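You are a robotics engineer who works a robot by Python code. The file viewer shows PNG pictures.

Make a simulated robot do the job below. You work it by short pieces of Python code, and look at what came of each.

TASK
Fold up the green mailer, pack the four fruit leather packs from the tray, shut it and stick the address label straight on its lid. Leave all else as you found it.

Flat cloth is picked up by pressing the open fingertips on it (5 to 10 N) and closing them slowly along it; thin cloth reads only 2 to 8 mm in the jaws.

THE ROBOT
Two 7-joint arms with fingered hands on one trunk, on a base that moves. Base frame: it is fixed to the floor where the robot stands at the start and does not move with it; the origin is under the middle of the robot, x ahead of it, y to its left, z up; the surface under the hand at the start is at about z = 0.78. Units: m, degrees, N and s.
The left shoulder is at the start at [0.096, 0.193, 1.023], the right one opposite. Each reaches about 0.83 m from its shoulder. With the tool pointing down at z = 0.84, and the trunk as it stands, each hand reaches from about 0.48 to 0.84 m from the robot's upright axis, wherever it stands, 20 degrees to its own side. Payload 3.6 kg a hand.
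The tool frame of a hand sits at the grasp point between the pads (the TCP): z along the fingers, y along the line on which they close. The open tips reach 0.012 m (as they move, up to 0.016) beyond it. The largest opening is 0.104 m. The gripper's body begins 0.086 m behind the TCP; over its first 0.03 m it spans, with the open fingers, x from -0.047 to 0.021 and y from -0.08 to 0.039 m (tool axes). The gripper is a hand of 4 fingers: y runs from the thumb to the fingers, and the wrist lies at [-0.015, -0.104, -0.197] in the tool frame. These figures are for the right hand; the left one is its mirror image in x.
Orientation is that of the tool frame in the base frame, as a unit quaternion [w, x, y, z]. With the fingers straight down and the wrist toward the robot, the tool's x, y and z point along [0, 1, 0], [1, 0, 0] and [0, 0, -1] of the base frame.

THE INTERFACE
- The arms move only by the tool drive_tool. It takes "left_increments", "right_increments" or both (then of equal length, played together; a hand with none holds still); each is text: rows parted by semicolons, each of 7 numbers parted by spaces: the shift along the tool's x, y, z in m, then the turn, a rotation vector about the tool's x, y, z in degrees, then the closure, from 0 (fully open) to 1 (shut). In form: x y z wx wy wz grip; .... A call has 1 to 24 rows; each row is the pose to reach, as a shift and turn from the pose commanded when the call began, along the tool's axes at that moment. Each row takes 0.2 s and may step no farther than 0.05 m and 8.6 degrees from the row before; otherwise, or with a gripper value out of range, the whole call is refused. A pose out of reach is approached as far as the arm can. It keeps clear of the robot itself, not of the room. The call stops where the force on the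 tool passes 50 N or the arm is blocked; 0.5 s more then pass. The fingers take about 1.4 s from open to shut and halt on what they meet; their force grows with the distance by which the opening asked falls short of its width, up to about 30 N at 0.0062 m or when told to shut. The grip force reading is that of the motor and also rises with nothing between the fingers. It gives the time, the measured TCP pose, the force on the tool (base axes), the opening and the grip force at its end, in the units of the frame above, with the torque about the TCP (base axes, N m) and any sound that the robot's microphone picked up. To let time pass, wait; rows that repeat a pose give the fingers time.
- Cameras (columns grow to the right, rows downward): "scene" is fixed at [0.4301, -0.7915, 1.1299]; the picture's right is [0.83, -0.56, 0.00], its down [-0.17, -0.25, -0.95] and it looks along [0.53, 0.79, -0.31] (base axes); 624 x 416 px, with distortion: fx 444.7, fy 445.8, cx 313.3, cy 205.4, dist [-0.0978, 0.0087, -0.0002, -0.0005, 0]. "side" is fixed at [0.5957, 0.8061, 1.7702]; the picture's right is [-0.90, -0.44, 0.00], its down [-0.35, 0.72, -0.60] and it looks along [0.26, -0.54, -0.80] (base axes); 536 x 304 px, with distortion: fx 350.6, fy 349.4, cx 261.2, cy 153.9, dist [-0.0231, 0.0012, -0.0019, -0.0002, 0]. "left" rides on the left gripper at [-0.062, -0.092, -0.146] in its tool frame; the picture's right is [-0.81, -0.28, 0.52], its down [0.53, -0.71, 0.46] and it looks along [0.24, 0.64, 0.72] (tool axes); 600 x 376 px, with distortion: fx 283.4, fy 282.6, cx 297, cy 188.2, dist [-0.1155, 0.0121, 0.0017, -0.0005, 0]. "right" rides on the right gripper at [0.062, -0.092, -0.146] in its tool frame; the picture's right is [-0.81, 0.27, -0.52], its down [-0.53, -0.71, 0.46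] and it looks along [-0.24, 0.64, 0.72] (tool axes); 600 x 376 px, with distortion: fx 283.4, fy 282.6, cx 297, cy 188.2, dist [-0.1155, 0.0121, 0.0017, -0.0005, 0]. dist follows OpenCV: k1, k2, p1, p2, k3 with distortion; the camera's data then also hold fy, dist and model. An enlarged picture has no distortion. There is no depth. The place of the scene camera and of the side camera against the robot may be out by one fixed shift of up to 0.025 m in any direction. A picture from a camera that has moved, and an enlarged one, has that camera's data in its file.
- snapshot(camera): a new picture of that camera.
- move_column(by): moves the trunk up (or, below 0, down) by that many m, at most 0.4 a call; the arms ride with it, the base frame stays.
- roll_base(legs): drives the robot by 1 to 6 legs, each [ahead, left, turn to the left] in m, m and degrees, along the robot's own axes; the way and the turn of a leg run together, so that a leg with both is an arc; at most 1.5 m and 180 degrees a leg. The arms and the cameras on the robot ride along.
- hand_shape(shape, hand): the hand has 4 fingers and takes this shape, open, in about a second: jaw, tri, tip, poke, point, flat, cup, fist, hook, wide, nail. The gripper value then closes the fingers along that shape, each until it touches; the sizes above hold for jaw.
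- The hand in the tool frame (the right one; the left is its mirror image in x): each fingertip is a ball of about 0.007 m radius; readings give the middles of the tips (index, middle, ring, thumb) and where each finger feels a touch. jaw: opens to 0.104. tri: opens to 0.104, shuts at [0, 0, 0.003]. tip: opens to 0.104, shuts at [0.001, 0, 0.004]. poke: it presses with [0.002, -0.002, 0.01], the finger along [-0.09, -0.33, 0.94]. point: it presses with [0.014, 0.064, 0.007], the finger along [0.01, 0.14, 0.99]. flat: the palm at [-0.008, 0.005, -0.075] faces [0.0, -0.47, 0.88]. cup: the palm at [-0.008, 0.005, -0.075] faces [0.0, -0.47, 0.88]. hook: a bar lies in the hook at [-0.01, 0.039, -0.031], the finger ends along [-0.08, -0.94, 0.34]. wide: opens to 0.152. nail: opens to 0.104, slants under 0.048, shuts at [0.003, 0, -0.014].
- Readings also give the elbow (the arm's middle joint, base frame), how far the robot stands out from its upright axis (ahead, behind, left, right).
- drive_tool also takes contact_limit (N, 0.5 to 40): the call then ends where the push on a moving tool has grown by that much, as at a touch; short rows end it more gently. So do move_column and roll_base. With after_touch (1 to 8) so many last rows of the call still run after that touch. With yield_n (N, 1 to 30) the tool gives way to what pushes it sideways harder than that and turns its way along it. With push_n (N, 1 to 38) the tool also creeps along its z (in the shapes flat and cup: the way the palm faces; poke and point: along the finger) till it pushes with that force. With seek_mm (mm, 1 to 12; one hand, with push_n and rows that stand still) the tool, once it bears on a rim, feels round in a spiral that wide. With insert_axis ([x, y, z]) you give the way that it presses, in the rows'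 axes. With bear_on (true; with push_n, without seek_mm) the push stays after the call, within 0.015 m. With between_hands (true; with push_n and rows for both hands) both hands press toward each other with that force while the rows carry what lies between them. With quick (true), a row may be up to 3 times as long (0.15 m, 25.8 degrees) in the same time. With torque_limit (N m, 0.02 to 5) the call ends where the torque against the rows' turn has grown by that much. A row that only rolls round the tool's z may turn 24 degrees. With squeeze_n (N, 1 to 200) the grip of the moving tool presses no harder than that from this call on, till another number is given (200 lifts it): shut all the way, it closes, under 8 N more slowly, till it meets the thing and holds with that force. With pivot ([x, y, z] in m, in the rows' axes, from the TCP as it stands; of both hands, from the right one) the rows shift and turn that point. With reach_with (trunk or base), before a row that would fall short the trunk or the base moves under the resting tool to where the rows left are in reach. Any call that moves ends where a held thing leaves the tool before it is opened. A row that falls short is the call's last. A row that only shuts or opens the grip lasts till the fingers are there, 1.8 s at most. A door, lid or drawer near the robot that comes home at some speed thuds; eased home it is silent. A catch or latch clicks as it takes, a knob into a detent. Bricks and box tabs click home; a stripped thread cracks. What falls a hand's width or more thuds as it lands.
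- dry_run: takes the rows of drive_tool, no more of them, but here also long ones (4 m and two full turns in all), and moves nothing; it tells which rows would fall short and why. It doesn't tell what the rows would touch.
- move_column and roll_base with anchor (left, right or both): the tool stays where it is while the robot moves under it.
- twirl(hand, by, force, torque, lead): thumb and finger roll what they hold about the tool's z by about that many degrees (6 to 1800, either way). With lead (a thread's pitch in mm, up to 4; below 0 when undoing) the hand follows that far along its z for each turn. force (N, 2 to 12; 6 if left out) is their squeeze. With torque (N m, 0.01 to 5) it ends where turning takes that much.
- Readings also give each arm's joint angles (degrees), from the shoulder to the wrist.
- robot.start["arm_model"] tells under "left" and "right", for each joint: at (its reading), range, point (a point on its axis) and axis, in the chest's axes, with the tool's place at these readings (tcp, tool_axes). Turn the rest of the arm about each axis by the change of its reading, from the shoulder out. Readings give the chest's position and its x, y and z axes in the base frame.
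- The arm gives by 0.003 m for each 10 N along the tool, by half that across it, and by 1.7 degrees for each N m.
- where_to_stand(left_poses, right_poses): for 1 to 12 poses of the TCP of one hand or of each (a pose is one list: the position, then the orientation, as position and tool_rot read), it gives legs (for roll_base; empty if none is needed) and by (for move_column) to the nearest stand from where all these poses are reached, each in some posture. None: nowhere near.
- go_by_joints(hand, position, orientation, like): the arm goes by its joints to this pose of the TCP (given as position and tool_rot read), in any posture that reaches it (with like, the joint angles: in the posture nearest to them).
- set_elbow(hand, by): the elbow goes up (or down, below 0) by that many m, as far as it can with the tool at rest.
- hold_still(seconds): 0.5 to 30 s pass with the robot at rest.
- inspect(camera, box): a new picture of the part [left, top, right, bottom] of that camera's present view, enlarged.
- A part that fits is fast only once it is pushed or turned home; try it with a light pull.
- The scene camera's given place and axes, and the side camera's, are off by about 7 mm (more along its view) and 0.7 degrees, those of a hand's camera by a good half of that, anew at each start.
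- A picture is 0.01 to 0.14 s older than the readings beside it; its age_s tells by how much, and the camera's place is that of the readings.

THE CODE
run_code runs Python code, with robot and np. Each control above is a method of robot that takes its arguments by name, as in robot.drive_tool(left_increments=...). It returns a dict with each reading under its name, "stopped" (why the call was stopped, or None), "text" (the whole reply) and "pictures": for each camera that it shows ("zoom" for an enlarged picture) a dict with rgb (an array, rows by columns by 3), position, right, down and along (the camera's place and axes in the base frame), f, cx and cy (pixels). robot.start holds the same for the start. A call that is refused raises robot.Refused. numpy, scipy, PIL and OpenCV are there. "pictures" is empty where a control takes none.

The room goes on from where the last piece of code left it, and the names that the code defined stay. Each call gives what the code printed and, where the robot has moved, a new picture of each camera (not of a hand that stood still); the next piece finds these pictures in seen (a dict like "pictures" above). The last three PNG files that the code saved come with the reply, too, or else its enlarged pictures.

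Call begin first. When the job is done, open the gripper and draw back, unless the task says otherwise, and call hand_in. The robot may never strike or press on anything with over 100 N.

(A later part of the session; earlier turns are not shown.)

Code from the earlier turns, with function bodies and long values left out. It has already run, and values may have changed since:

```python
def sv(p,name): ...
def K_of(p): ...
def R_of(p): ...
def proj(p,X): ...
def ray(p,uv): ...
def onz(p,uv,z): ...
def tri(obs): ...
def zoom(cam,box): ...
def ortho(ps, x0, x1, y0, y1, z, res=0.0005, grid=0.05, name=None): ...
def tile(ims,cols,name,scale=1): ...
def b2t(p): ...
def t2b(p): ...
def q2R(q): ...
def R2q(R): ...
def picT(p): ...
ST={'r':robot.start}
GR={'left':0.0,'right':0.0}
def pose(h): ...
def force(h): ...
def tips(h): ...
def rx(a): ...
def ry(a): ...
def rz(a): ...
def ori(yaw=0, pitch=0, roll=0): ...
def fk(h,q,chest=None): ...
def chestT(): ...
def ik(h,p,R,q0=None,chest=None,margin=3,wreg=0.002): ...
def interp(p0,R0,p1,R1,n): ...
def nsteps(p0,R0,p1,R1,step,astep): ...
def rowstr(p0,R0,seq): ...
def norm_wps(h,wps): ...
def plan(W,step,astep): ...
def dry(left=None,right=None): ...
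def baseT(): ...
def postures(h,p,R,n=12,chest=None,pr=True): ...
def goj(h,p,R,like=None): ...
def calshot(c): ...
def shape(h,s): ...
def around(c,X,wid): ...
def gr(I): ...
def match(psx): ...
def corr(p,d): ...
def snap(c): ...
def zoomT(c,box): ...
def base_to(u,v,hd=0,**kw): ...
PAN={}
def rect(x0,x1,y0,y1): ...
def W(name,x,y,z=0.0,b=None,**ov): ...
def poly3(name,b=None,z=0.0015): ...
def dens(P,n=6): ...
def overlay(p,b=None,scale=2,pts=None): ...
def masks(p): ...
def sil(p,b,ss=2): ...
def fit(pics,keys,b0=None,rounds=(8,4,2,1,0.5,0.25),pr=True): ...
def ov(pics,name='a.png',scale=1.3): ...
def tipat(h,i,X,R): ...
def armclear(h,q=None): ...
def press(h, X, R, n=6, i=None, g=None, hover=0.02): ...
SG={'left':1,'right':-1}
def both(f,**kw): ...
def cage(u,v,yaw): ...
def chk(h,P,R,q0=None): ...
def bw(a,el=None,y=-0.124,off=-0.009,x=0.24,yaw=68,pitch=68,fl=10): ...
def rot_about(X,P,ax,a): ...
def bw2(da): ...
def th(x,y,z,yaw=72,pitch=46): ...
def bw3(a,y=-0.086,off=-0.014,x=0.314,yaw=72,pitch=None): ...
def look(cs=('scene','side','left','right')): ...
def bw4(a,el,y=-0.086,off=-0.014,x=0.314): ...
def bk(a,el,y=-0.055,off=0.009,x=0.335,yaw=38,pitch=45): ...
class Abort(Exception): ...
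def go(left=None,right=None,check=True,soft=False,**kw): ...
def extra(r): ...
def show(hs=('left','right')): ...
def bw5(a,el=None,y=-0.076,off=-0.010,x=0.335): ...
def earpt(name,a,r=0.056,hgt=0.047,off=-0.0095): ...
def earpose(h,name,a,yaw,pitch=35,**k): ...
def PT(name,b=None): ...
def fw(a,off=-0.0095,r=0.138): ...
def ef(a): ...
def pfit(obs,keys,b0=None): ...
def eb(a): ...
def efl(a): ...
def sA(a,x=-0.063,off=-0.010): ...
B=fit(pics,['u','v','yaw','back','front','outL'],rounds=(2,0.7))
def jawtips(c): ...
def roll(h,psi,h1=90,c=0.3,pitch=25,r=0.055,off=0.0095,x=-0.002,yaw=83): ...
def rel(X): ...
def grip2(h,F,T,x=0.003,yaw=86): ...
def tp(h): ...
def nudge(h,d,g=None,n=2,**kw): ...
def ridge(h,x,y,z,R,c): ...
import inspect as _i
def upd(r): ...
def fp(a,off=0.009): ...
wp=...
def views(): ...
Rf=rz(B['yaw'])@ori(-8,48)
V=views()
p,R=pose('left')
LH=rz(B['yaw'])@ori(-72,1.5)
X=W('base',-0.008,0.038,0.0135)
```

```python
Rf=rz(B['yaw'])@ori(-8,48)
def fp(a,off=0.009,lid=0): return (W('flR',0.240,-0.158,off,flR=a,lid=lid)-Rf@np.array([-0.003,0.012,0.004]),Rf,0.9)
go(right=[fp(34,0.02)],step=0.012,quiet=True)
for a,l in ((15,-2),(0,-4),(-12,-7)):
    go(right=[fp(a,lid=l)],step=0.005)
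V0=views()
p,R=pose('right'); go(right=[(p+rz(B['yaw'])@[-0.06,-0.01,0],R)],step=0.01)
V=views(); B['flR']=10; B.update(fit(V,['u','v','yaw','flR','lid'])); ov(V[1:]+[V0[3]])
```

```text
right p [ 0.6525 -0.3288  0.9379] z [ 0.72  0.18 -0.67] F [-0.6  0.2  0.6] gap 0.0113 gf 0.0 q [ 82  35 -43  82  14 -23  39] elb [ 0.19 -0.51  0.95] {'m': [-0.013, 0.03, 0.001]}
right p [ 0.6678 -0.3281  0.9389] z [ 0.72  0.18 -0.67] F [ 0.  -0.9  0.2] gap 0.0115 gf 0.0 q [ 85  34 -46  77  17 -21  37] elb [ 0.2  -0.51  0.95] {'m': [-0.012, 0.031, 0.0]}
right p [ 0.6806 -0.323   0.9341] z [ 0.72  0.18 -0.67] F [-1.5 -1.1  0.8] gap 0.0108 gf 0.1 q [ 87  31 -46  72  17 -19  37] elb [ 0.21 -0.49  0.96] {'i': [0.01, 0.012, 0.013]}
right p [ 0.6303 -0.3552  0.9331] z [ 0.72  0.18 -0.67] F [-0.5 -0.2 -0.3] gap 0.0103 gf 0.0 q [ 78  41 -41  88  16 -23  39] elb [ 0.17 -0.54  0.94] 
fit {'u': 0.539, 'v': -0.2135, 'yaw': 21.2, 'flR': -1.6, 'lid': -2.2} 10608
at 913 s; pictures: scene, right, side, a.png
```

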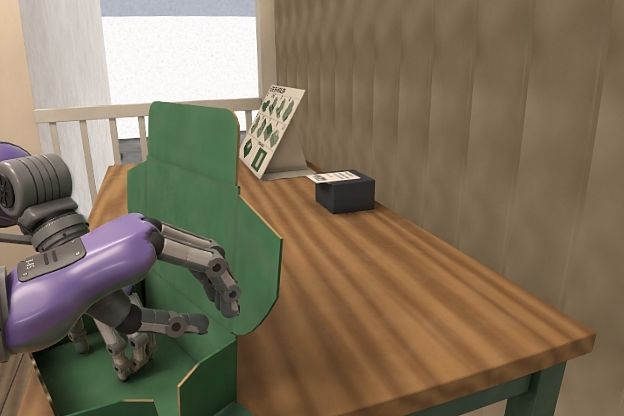

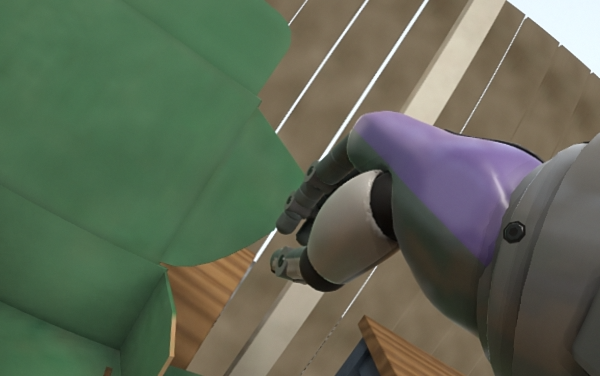

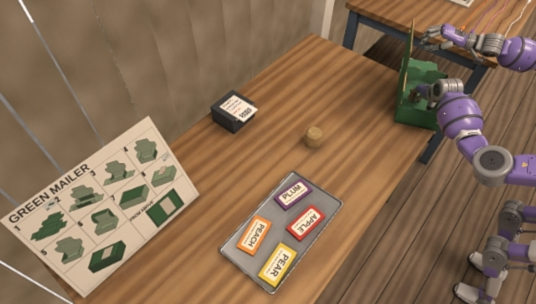

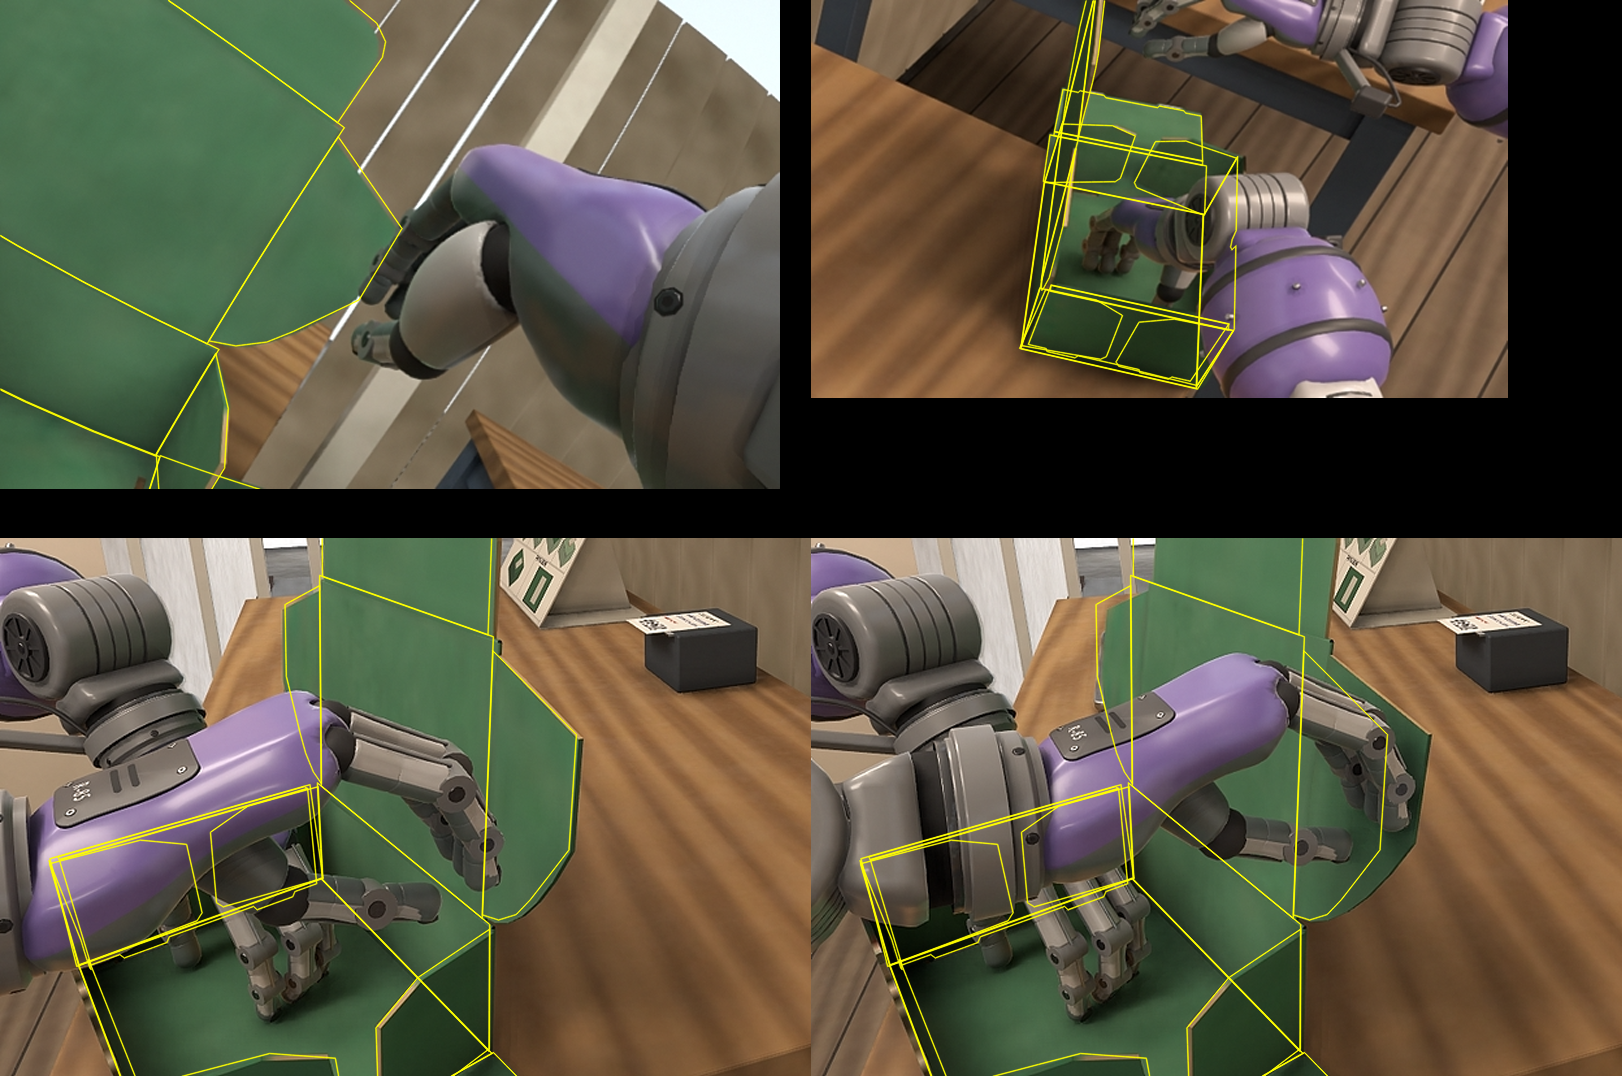

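```python
def sAR(a,x=-0.063,off=-0.010):
    R=rz(B['yaw'])@ori(np.interp(a,[0,85],[0,18]),np.interp(a,[0,85],[58,45]))
    return (tipat('right',0,W('outR',x,-0.187,off,outR=a),R),R)
p,R=pose('right'); go(right=[(np.array([0.50,-0.42,0.92]),R,0.0)],step=0.02)
shape('right','point')
for a in (0,40,80):
    P,R=sAR(a); print(a,P.round(3),'wrist',(P+R@[-0.015,-0.104,-0.197]).round(3),'cam',(P+R@[0.062,-0.092,-0.146]).round(3))
P,R=sAR(0,x=-0.105,off=-0.016)
print(dry(right=[(P+[0,0,0.05],R),(P,R),sAR(0,off=-0.016),sAR(20),sAR(40),sAR(60),sAR(80)])['text'])
```

```text
right p [ 0.4994 -0.4208  0.9211] z [ 0.72  0.18 -0.67] F [ 0.5  0.5 -0.2] gap 0.086 gf 0.0 q [ 46  60 -20 115   9 -22  52] elb [ 0.04 -0.62  0.95] 
0 [ 0.521 -0.436  0.713] wrist [ 0.32  -0.531  0.729] cam [ 0.338 -0.441  0.712]
40 [ 0.517 -0.435  0.762] wrist [ 0.334 -0.557  0.802] cam [ 0.337 -0.466  0.779]
80 [ 0.505 -0.41   0.795] wrist [ 0.346 -0.553  0.858] cam [ 0.334 -0.465  0.831]
every row is in reach
right fingertips at the last pose, as now bent (base frame): [[0.43, -0.486, 0.845], [0.358, -0.545, 0.829], [0.361, -0.56, 0.828], [0.39, -0.499, 0.838]]
every row is in reach
right fingertips at the last pose, as now bent (base frame): [[0.43, -0.486, 0.845], [0.358, -0.545, 0.829], [0.361, -0.56, 0.828], [0.39, -0.499, 0.838]]
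at 917 s; pictures: scene, right, side
```

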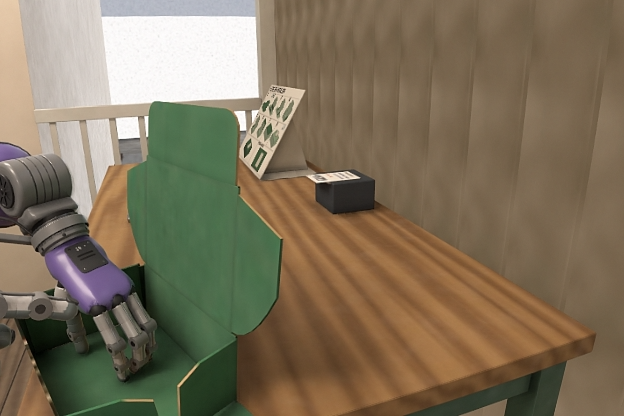

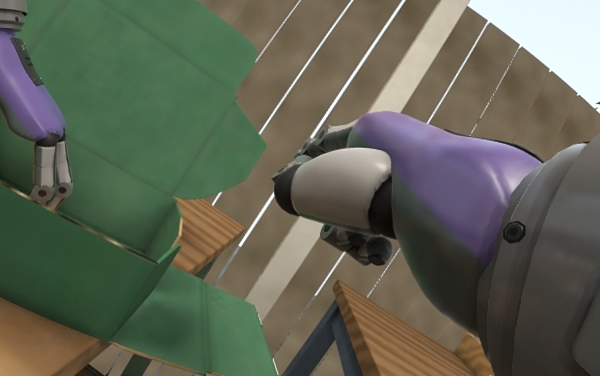

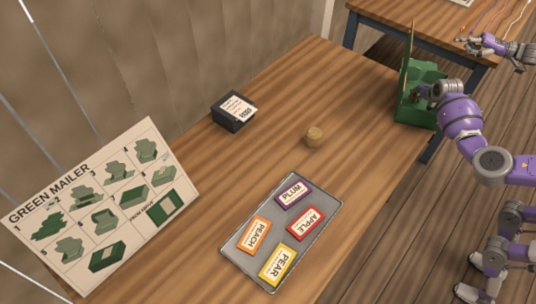

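```python
P,R=sAR(0,x=-0.108,off=-0.016)
go(right=[(P+[0,0,0.12],R),(P,R)],step=0.015); tp('right')
go(right=[sAR(0,x=-0.075,off=-0.016),sAR(12,x=-0.063,off=-0.016)],step=0.005); tp('right')
go(right=[sAR(25),sAR(40)],step=0.005); tp('right'); show(['left'])
```

```text
right p [ 0.4814 -0.4525  0.7083] z [ 0.79  0.31 -0.53] F [ 0.4 -0.1 -0.1] gap 0.096 gf 0.1 q [ 37  36 -15  69  -4  34  39] elb [ 0.02 -0.53  0.84] 
tips [-0.1075, -0.187, -0.0196] [-0.1925, -0.2119, -0.0471] [-0.1989, -0.2277, -0.0481] [-0.1464, -0.1852, -0.0312]
right p [ 0.522  -0.4385  0.7261] z [ 0.76  0.34 -0.55] F [-2.2 -0.5 -1.4] gap 0.096 gf 0.1 q [ 47  37 -22  65  -6  31  45] elb [ 0.06 -0.53  0.86] {'i': [0.015, 0.068, -0.014]}
tips [-0.0631, -0.1882, -0.0034] [-0.1484, -0.2158, -0.0278] [-0.1543, -0.2317, -0.0287] [-0.1029, -0.1875, -0.0131]
right p [ 0.5186 -0.4364  0.767 ] z [ 0.69  0.39 -0.62] F [-2.5 -2.7 -2.5] gap 0.0 gf 0.1 q [ 51  48 -31  74  -7  26  56] elb [ 0.06 -0.57  0.9 ] {'i': [0.019, 0.066, -0.013]}
tips [-0.0635, -0.1801, 0.0361] [-0.1471, -0.2171, 0.0171] [-0.1514, -0.2336, 0.0168] [-0.1037, -0.1841, 0.0279]
left p [ 0.5182 -0.1837  0.7941] z [ 0.01 -0.01 -1.  ] F [ 2.   0.6 21.3] gap 0.0696 gf 1.1 q [ 95  17 -64  73  61 -59  -2] elb [0.25 0.1  0.97] {'i': [-0.009, 0.044, 0.012], 'm': [0.008, 0.042, 0.013], 't': [-0.003, -0.05, 0.01]}
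at 925 s; pictures: scene, right, side
```

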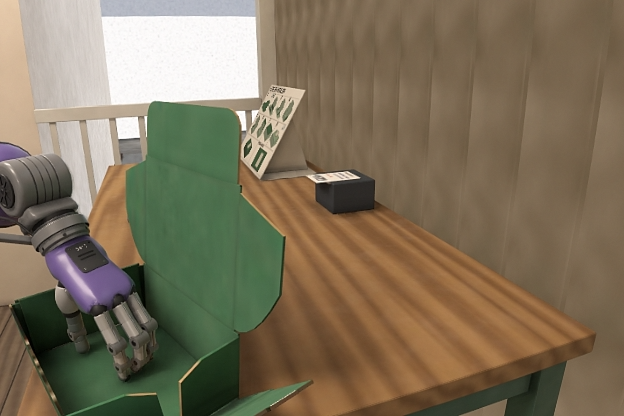

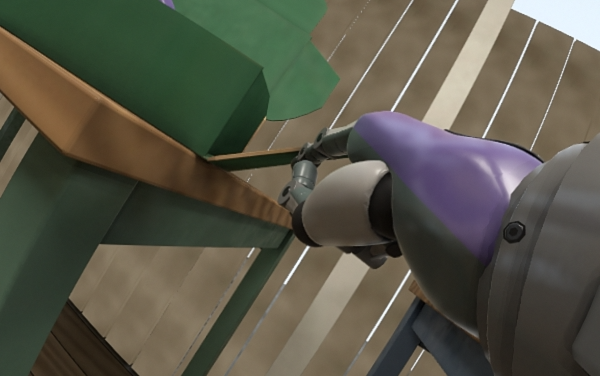

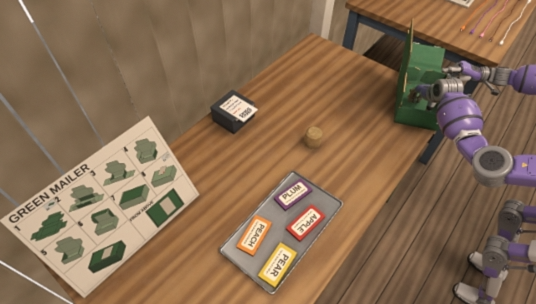

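```python
go(right=[sAR(55),sAR(70)],step=0.005); go(right=[sAR(80),sAR(87)],step=0.004); tp('right')
V0=views()
P,R=sAR(45,off=-0.02); go(right=[sAR(65,off=-0.012),(P,R)],step=0.008)
P,R=sAR(45,x=-0.12,off=-0.03); go(right=[(P,R)],step=0.01)
V=views(); B.update(outR=58); B.update(fit(V,['u','v','yaw','outR','inR'])); ov([V0[0],V[0],V[2],V[3]])
```

```text
right p [ 0.5098 -0.4163  0.7936] z [ 0.59  0.43 -0.68] F [ 0.3 -1.6 -1.2] gap 0.0958 gf 0.1 q [ 58  56 -42  80  -9  24  66] elb [ 0.07 -0.6   0.94] {'i': [0.019, 0.066, -0.015]}
right p [ 0.5054 -0.4015  0.801 ] z [ 0.55  0.45 -0.71] F [ 0.7 -0.3 -1.3] gap 0.0958 gf 0.1 q [ 63  58 -48  83 -11  22  71] elb [ 0.08 -0.6   0.95] {'i': [0.017, 0.066, 0.004]}
tips [-0.061, -0.1377, 0.0639] [-0.1395, -0.1864, 0.0568] [-0.141, -0.2034, 0.0572] [-0.1012, -0.1465, 0.0619]
right p [ 0.518  -0.4383  0.7661] z [ 0.67  0.4  -0.63] F [ 0.1 -1.1  0.1] gap 0.0 gf 0.0 q [ 52  49 -33  73  -7  27  57] elb [ 0.06 -0.57  0.9 ] 
right p [ 0.4701 -0.4659  0.7564] z [ 0.67  0.4  -0.63] F [-0.1 -0.7 -0.1] gap 0.0 gf 0.1 q [ 40  53 -24  79  -5  30  55] elb [ 0.03 -0.59  0.91] 
fit {'u': 0.5395, 'v': -0.214, 'yaw': 22.4, 'outR': 72.2, 'inR': -3.8} 31574
at 933 s; pictures: scene, right, side, a.png
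```

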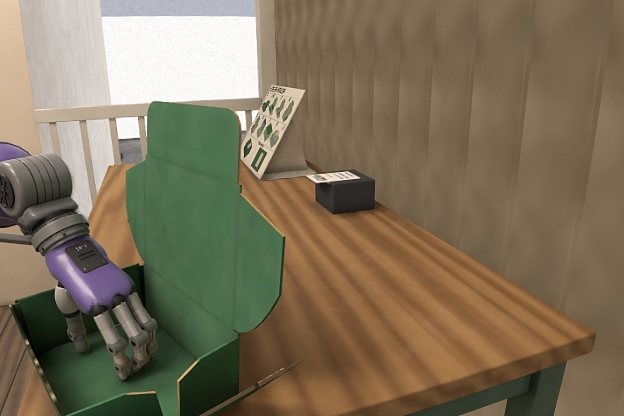

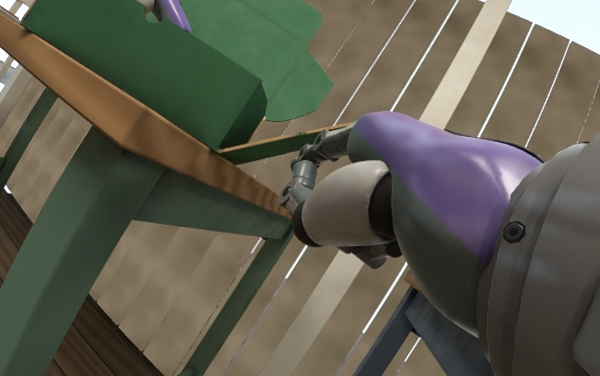

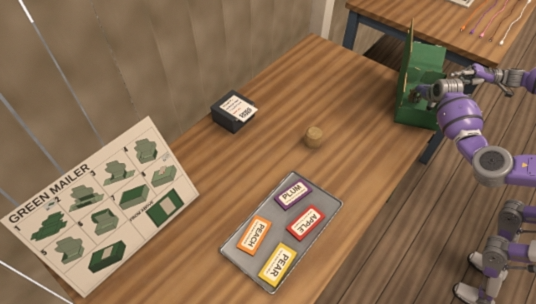

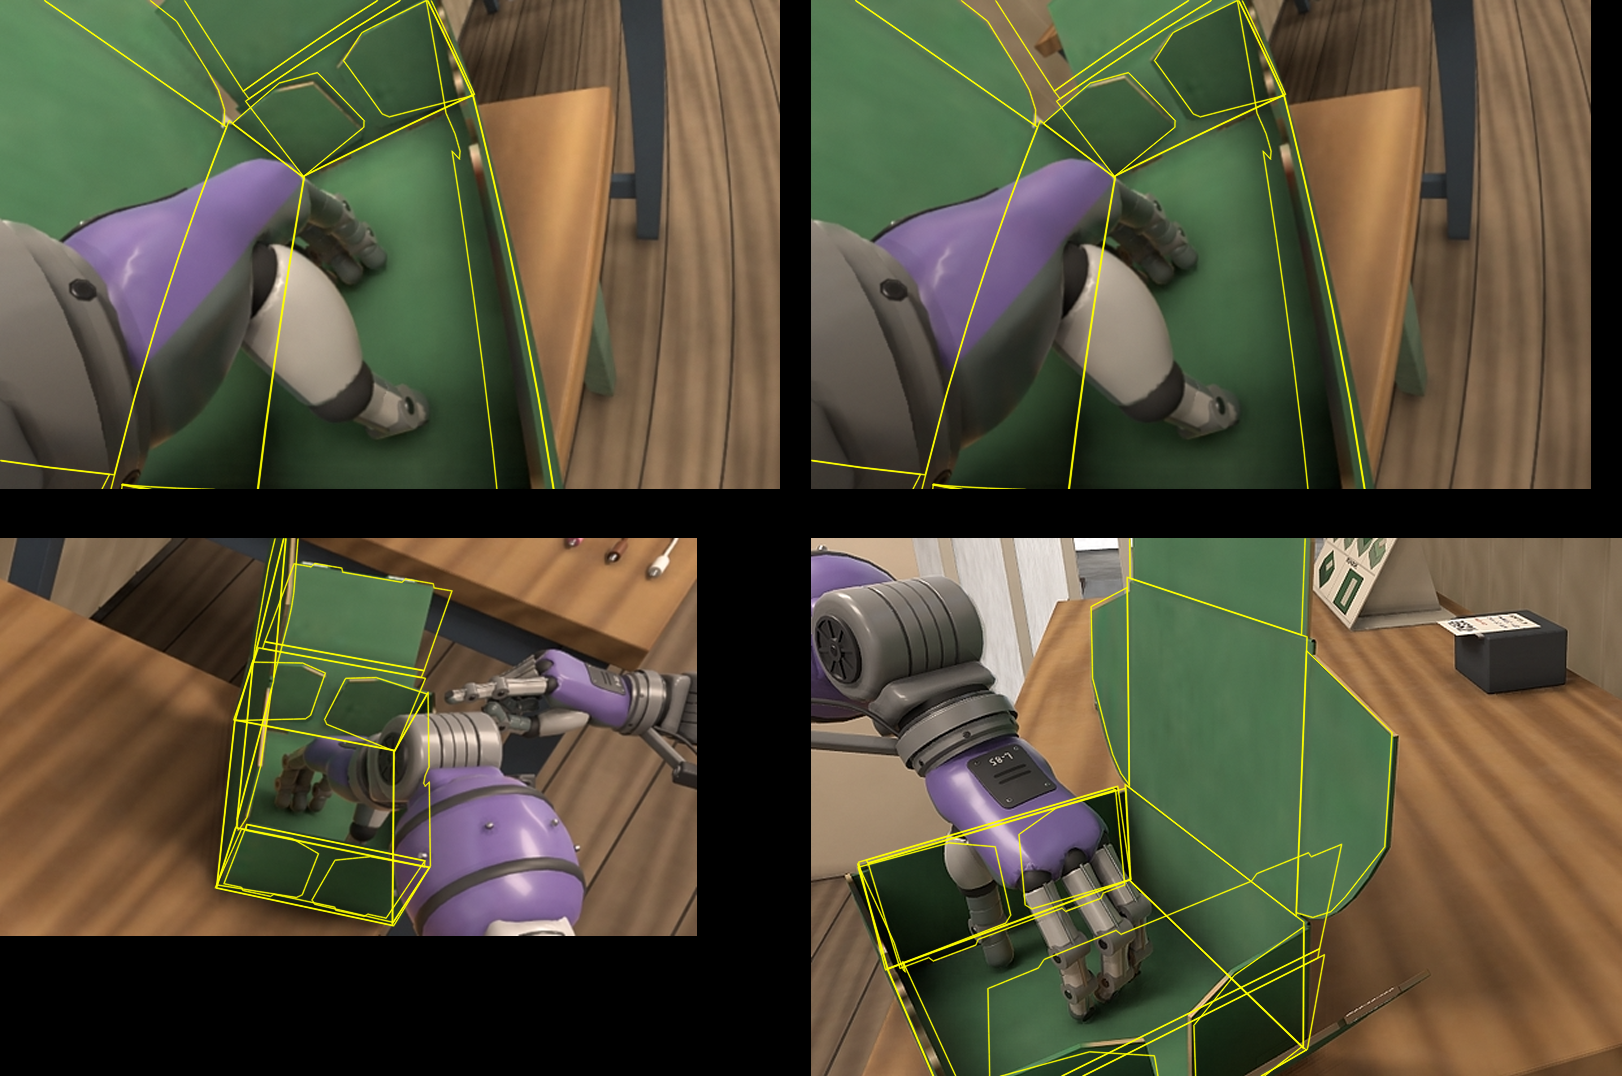

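```python
B.update(outR=47,inR=0,spR=0,front=86)
p,R=pose('right'); go(right=[(p+[-0.03,-0.01,0.06],R),(np.array([0.44,-0.47,0.93]),rz(20)@ori(15,35))],step=0.02); shape('right','jaw'); GR['right']=0.0
p,R=pose('left'); go(left=[(p+[0,0,0.02],R),(p+[0,0,0.115],R)],step=0.012)
def wallp(h,z,c,x=0.0,yaw=86,y=0.119):
    s=SG[h]; R=rz(B['yaw'])@ori(-s*yaw,4); return (W('base',x,s*y,z)-R@np.array([s*0.008,0,0.0035]),R,c)
go(left=[wallp('left',0.115,0.55)],step=0.015); go(left=[wallp('left',0.04,0.55)],step=0.01)
go(left=[wallp('left',0.04,1.0)]*4,squeeze_n=15); tp('left')
```

```text
right p [ 0.4404 -0.4691  0.9301] z [ 0.47  0.33 -0.82] F [ 0.6 -0.8  0.8] gap 0.0 gf 0.1 q [ 68  86 -46 106 -37  18 118] elb [ 0.01 -0.66  1.08] 
   STOPPED stopped in row 4 (left hand): the held thing left the tool; the commanded pose is now the measured one
left p [ 0.5172 -0.1839  0.8035] z [ 0.02 -0.02 -1.  ] F [0.7 0.8 0.2] gap 0.069 gf 0.0 q [ 95  18 -63  75  61 -60  -1] elb [0.25 0.11 0.97] 
Traceback (most recent call last):
  File "code116", line 3, in <module>
    p,R=pose('left'); go(left=[(p+[0,0,0.02],R),(p+[0,0,0.115],R)],step=0.012)
                      ~~^^^^^^^^^^^^^^^^^^^^^^^^^^^^^^^^^^^^^^^^^^^^^^^^^^^^^^
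  File "code53", line 12, in go
    if r['stopped'] and not soft and ('contact_limit' not in kw or r['stopped']=='short'): raise Abort(str(r['stopped']))
                                                                                           ^^^^^^^^^^^^^^^^^^^^^^^^^^^^^^
Abort: stopped in row 4 (left hand): the held thing left the tool; the commanded pose is now the measured one
at 937 s; pictures: scene, right, left, side
```

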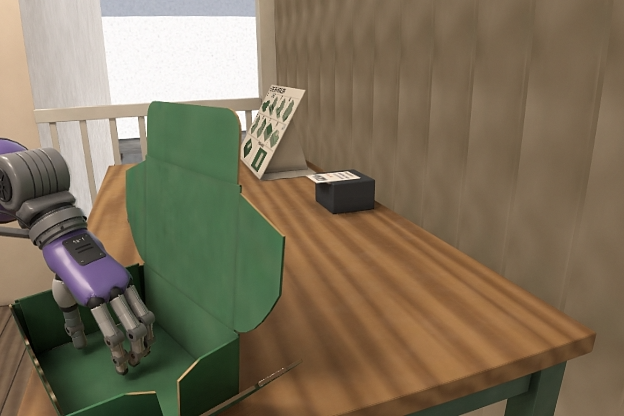

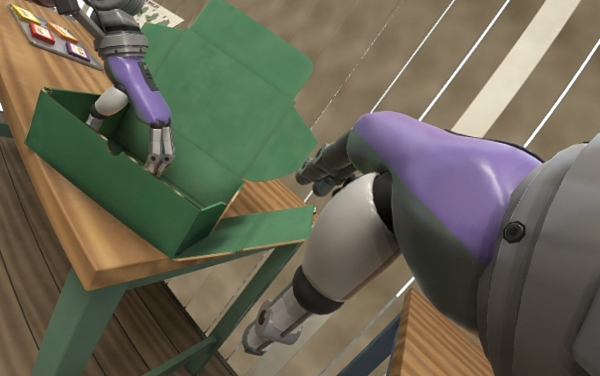

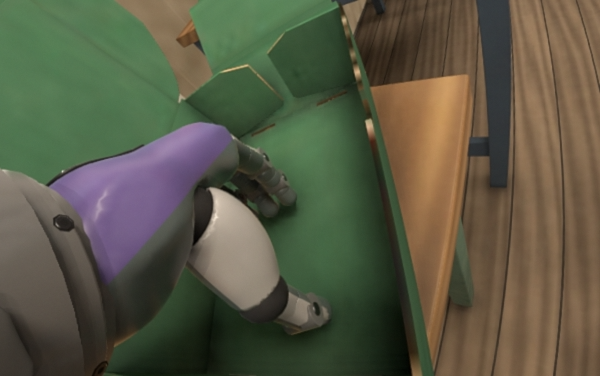

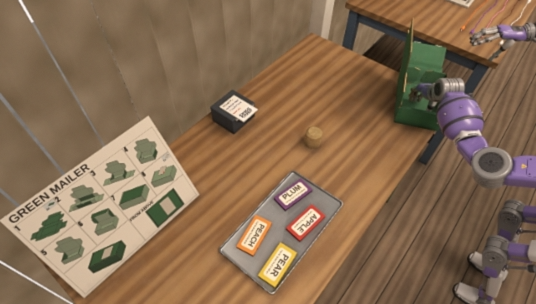

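```python
def wallp(h,z,c,x=0.0,yaw=86,y=0.119):
    s=SG[h]; R=rz(B['yaw'])@ori(-s*yaw,4); return (W('base',x,s*y,z)-R@np.array([s*0.008,0,0.0035]),R,c)
p,R=pose('left'); go(left=[(p+[0,0,0.10],R)],step=0.015)
go(left=[wallp('left',0.115,0.55)],step=0.015); go(left=[wallp('left',0.04,0.55)],step=0.01)
go(left=[wallp('left',0.04,1.0)]*4,squeeze_n=15); tp('left')
```

```text
left p [ 0.5161 -0.1836  0.9021] z [ 0.02 -0.02 -1.  ] F [ 0.7 -0.1  0.1] gap 0.0695 gf 0.1 q [103  18 -59  79  65 -71   2] elb [0.26 0.11 1.02] 
left p [ 0.4874 -0.1058  0.9008] z [ 0.03 -0.06 -1.  ] F [-0.3  0.   0.1] gap 0.0466 gf 0.1 q [ 98  31 -54  87  80 -71 -19] elb [0.23 0.18 1.  ] 
left p [ 0.4864 -0.1061  0.8239] z [ 0.03 -0.06 -1.  ] F [ 0.4 -0.1 -0.8] gap 0.0461 gf 0.0 q [ 91  31 -55  84  76 -64 -24] elb [0.22 0.18 0.97] 
left p [ 0.4865 -0.1094  0.8224] z [ 0.03 -0.06 -1.  ] F [-0.1 -0.1  0.5] gap 0.0114 gf 0.1 q [ 92  31 -57  84  77 -63 -24] elb [0.22 0.17 0.97] 
tips [-0.0147, 0.1059, 0.0378] [0.0028, 0.1034, 0.0387] [0.019, 0.1037, 0.0429] [-0.0103, 0.1324, 0.0377]
at 944 s; pictures: scene, left, side
```

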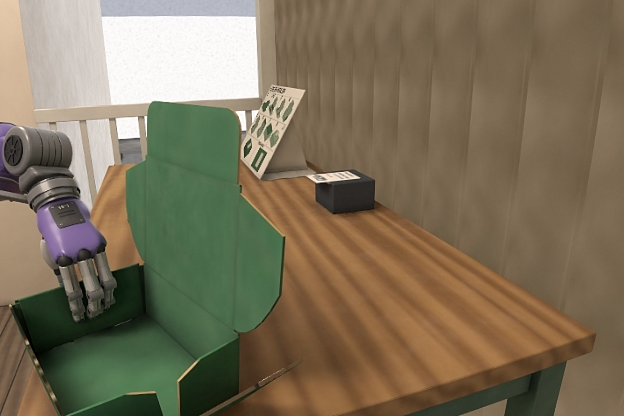

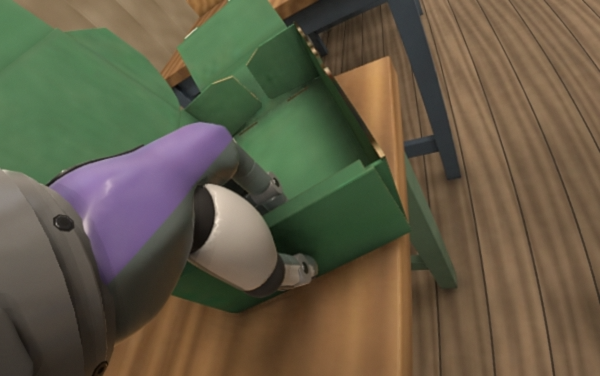

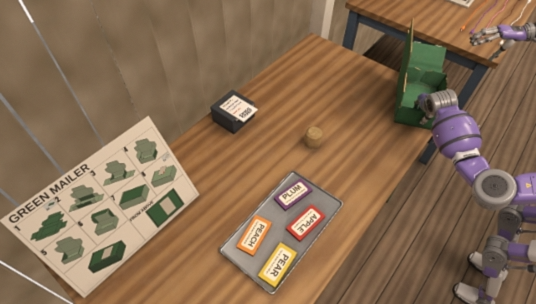

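```python
nudge('left',[0,0,0],g=1.0,n=4)
p,R=pose('left'); R2=rz(-20)@R
go(left=[(np.array([0.545,-0.01,p[2]]),R2,1.0)],step=0.008,soft=True)
B.update(u=0.545,v=-0.128,yaw=0)
V=views(); B.update(fit(V,['u','v','yaw'],rounds=(16,8,4,2,1,0.5,0.25))); B.update(fit(V,['u','v','yaw','outR','front','back','lid'])); ov(V); tp('left')
```

```text
left p [ 0.4864 -0.1095  0.8223] z [ 0.03 -0.06 -1.  ] F [ 0.3  0.3 -0.3] gap 0.0021 gf 15.4 q [ 92  31 -57  84  77 -63 -24] elb [0.22 0.17 0.97] {'i': [-0.004, 0.002, 0.004], 'm': [0.012, 0.003, 0.002], 'r': [0.028, 0.003, 0.0], 't': [0.0, -0.007, 0.003]}
left p [ 0.5445 -0.0093  0.8231] z [ 0.01 -0.07 -1.  ] F [ 0.4  1.  -0.1] gap 0.0014 gf 14.5 q [102  22 -51  38  94 -82 -76] elb [0.26 0.13 1.01] {'i': [-0.008, 0.001, 0.004], 'm': [0.01, 0.002, 0.003], 'r': [0.027, 0.002, -0.001], 't': [-0.001, -0.007, 0.004]}
fit {'u': 0.565, 'v': -0.127, 'yaw': 6.6} 24250
fit {'u': 0.5655, 'v': -0.1268, 'yaw': 6.6, 'outR': 42.9, 'front': 87.5, 'back': 85.6, 'lid': -0.8} 20849
tips [-0.015, 0.1123, 0.0387] [0.0042, 0.1122, 0.039] [0.0199, 0.1109, 0.0424] [-0.0086, 0.1305, 0.038]
at 949 s; pictures: scene, left, side, a.png
```

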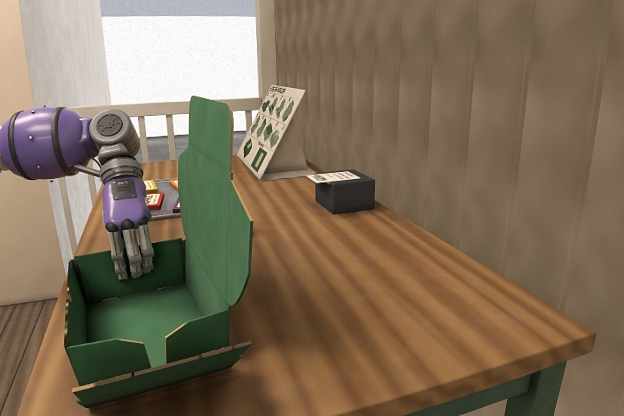

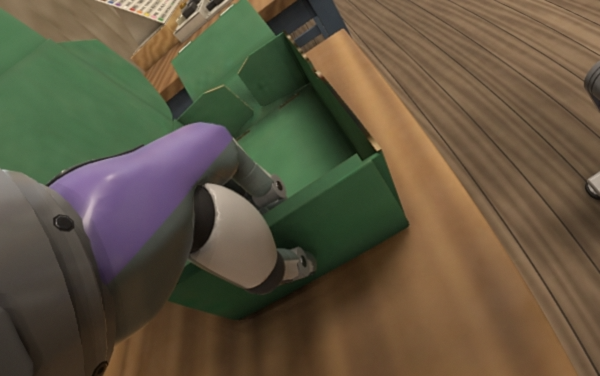

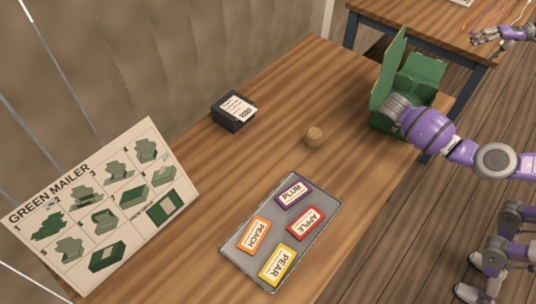

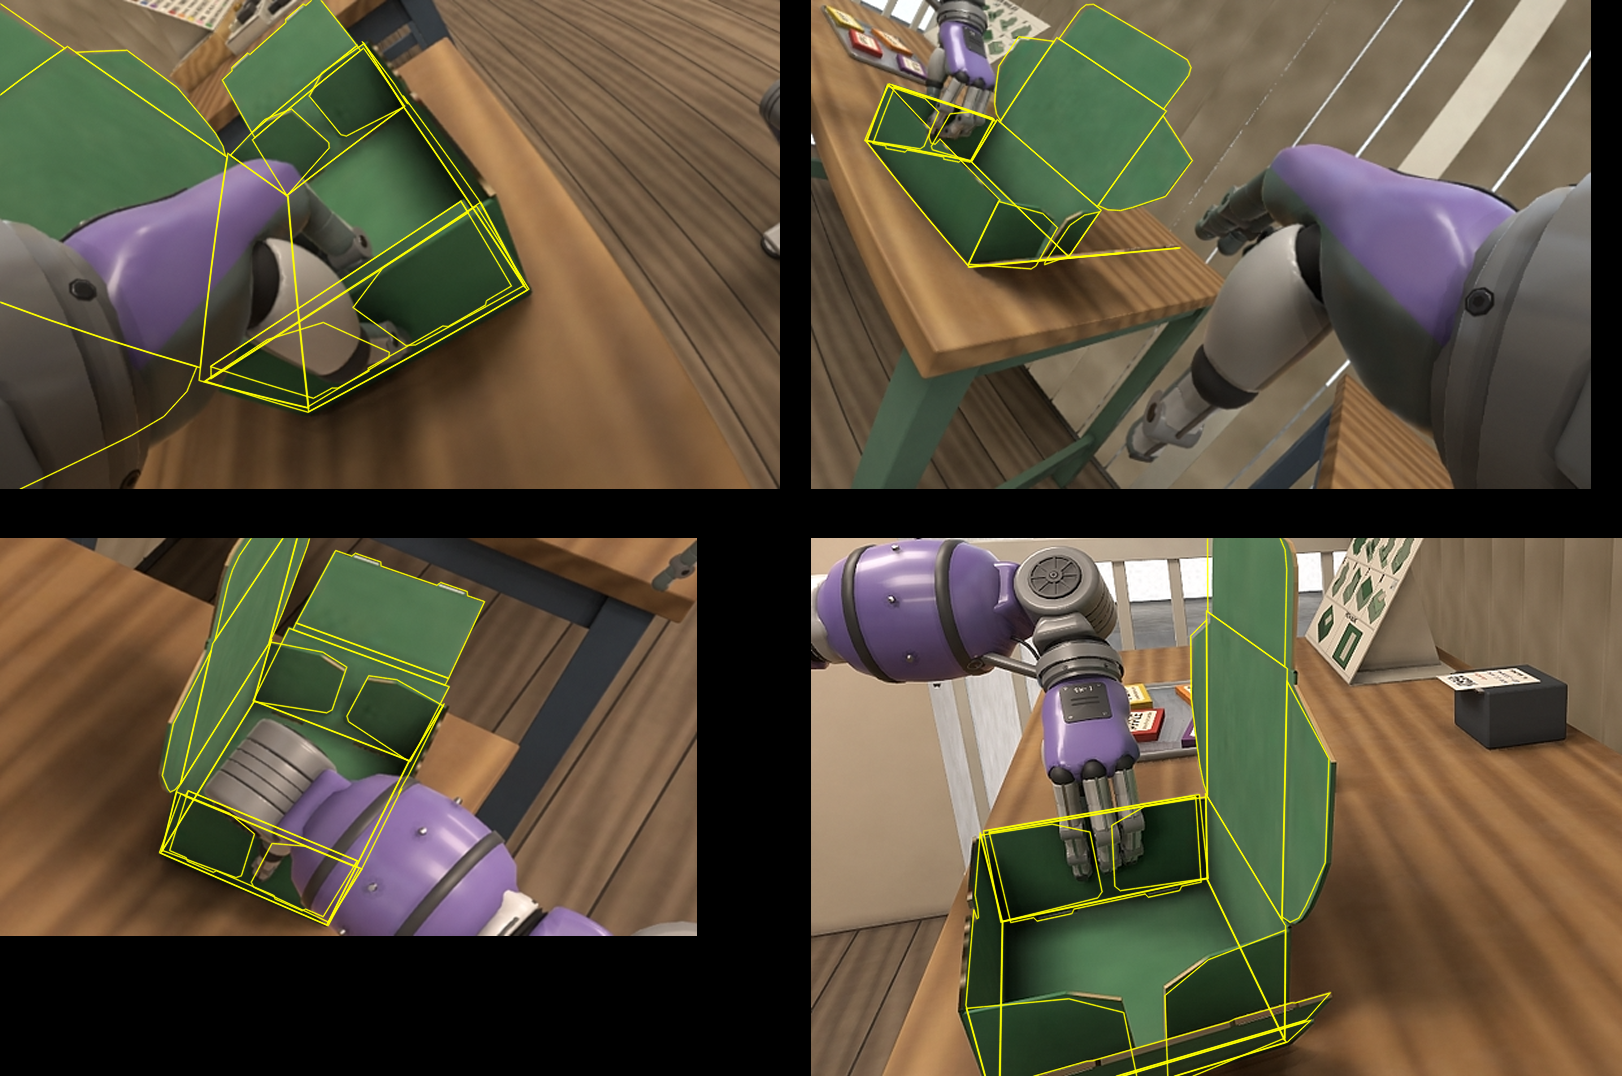

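```python
nudge('left',[0,0,0],g=0.65,n=3,squeeze_n=200,quiet=True)
p,R=pose('left'); go(left=[(p+[0,0,0.075],R,0.6)],step=0.012,soft=True)
LH=rz(B['yaw'])@ori(-70,1.5); X=W('base',-0.008,0.04,0.0135)
go(left=[(X+[0,0,0.105],LH,0.32)],step=0.015)
base_to(-0.01,-0.27,9,anchor='both'); show()
P0=roll('right',x=0.015,psi=0,h1=43,pitch=42,off=0.025,yaw=81); print(P0[0], (P0[0]+P0[1]@[0,-0.044,0.003]),(P0[0]+P0[1]@[-0.015,-0.104,-0.197]),(P0[0]+P0[1]@[0.062,-0.092,-0.146]))
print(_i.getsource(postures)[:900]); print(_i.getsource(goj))
```

```text
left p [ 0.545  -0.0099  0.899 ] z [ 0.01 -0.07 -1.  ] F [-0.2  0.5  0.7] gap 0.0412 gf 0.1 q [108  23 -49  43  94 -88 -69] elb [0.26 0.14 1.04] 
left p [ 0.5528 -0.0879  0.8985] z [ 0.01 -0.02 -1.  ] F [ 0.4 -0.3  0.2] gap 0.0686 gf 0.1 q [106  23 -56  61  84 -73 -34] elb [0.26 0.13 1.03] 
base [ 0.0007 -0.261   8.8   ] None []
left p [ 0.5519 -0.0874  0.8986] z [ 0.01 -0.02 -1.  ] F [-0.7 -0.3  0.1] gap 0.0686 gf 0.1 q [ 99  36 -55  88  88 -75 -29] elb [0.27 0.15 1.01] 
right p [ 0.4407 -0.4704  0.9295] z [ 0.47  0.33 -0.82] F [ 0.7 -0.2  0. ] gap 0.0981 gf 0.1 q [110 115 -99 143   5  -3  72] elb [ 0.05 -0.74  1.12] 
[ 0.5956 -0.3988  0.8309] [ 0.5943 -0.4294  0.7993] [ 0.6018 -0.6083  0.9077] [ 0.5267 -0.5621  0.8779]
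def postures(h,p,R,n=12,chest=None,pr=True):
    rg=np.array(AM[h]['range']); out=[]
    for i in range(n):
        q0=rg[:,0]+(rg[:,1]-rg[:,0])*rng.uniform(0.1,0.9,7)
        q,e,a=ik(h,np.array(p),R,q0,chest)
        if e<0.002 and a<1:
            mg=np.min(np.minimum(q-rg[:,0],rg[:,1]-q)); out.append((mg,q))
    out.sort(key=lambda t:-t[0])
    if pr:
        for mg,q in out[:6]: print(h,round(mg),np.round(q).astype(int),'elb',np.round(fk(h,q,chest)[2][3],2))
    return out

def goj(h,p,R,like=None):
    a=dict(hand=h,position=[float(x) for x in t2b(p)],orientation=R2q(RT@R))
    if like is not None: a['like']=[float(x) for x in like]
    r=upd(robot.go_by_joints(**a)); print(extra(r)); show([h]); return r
at 958 s; pictures: scene, left, side
```

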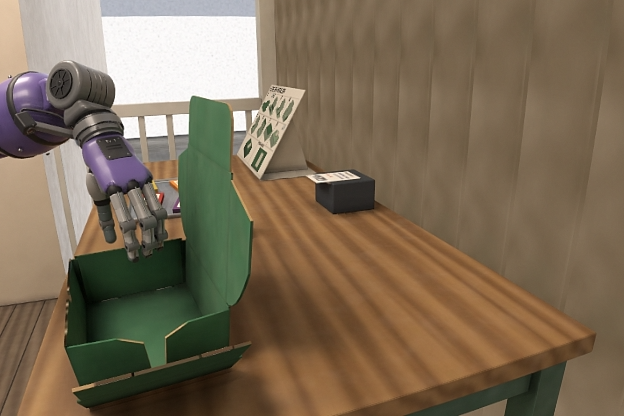

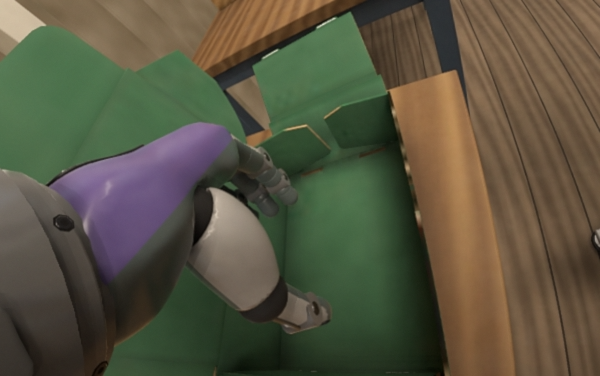

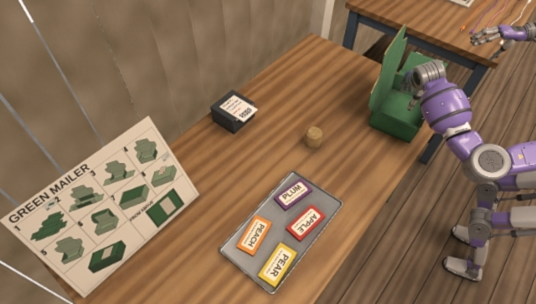

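```python
press('left',X,LH,22,hover=0.03)
Pg=np.array([0.56,-0.49,0.94]); Rg=rz(B['yaw'])@ori(75,38)
q0=np.array(ST['r']['right_joint angles'])
for like in ([80,45,-48,85,100,-60,-50],[80,70,-48,110,100,-40,-30]):
    q,e,a=ik('right',Pg,Rg,np.array(like,float)); print(np.round(q),e,a)
    for t in np.linspace(0,1,6):
        o=fk('right',q0+(q-q0)*t); print('  ',np.round(o[0],3),np.round(o[1][:,2],2),np.round(o[2][3],2))
print(dry(right=[(Pg,Rg,0.3)])['text'])
```

```text
STOPPED stopped in row 12 (left hand): the force on the tool changed by as much as was asked; the commanded pose now lies on the row's line, as far along as the tool got
left p [ 0.5542 -0.0879  0.7952] z [ 0.01 -0.01 -1.  ] F [ 1.  -1.7 22. ] gap 0.073 gf 5.1 q [ 89  34 -57  83  83 -67 -36] elb [0.26 0.13 0.96] {'m': [0.009, 0.043, 0.012], 't': [-0.004, -0.05, 0.011]}
[ 66.  62. -17.  75. 135. -82. -76.] 1.83222827607662e-07 6.95717867171091e-05
   [ 0.439 -0.471  0.93 ] [ 0.47  0.33 -0.82] [ 0.05 -0.74  1.12]
   [ 0.535 -0.553  0.927] [ 0.52 -0.01 -0.85] [ 0.11 -0.75  1.12]
   [ 0.585 -0.594  0.916] [ 0.39 -0.2  -0.9 ] [ 0.17 -0.74  1.11]
   [ 0.595 -0.581  0.898] [ 0.19 -0.15 -0.97] [ 0.21 -0.73  1.08]
   [ 0.58  -0.528  0.899] [ 0.07  0.14 -0.99] [ 0.25 -0.71  1.04]
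   [ 0.56 -0.49  0.94] [ 0.09  0.61 -0.79] [ 0.26 -0.69  0.99]
[ 68.  65. -24.  75. 139. -79. -78.] 2.466099086748184e-07 0.00012557481736533022
   [ 0.439 -0.471  0.93 ] [ 0.47  0.33 -0.82] [ 0.05 -0.74  1.12]
   [ 0.53  -0.556  0.921] [ 0.51 -0.01 -0.86] [ 0.11 -0.75  1.12]
   [ 0.576 -0.6    0.905] [ 0.36 -0.2  -0.91] [ 0.16 -0.74  1.11]
   [ 0.585 -0.587  0.887] [ 0.16 -0.15 -0.98] [ 0.21 -0.73  1.08]
   [ 0.573 -0.533  0.892] [ 0.05  0.14 -0.99] [ 0.24 -0.72  1.05]
   [ 0.56 -0.49  0.94] [ 0.09  0.61 -0.79] [ 0.26 -0.69  1.  ]
every row is in reach
right fingertips at the last pose, as now bent (base frame): [[0.44, -0.563, 0.975], [0.456, -0.568, 0.975], [0.47, -0.575, 0.979], [0.41, -0.651, 0.904]]
every row is in reach
right fingertips at the last pose, as now bent (base frame): [[0.44, -0.563, 0.975], [0.456, -0.568, 0.975], [0.47, -0.575, 0.979], [0.41, -0.651, 0.904]]
at 963 s; pictures: scene, left, side
```

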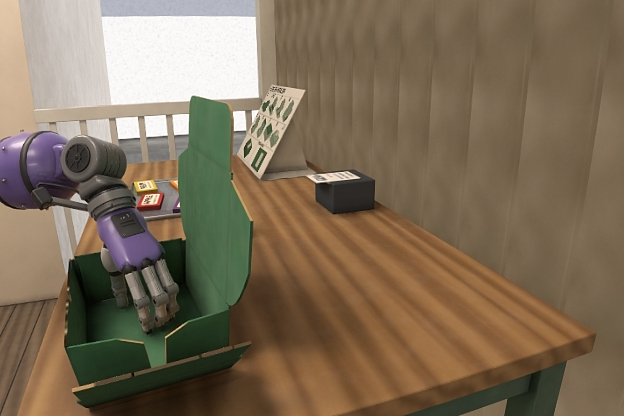

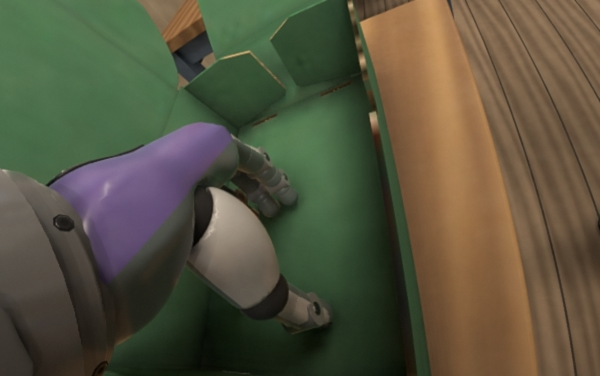

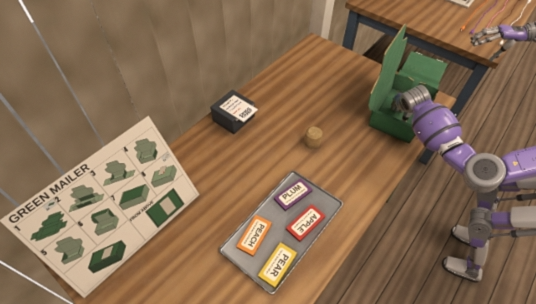

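```python
go(right=[(Pg,Rg,0.3)],step=0.012,astep=4,squeeze_n=200)
go(right=[P0],step=0.012,astep=4); tp('right')
V=views(); B.update(fit(V,['u','v','yaw','outR'])); ov(V)
```

```text
right p [ 0.5586 -0.4902  0.9412] z [ 0.09  0.61 -0.79] F [0.3 0.8 0.1] gap 0.0724 gf 0.2 q [ 94  74 -66  75 -21  72  90] elb [ 0.25 -0.71  1.06] 
right p [ 0.5967 -0.3995  0.8316] z [ 0.02  0.67 -0.74] F [ 0.2 -0.   0.3] gap 0.0729 gf 0.1 q [ 89  52 -67  56 -22  74  77] elb [ 0.33 -0.63  0.99] 
tips [-0.0006, -0.2393, 0.0769] [0.0154, -0.2423, 0.0774] [0.0317, -0.2463, 0.0808] [-0.0047, -0.305, 0.0195]
fit {'u': 0.5663, 'v': -0.1273, 'yaw': 6.6, 'outR': 42.1} 23905
at 969 s; pictures: scene, right, left, side, a.png
```

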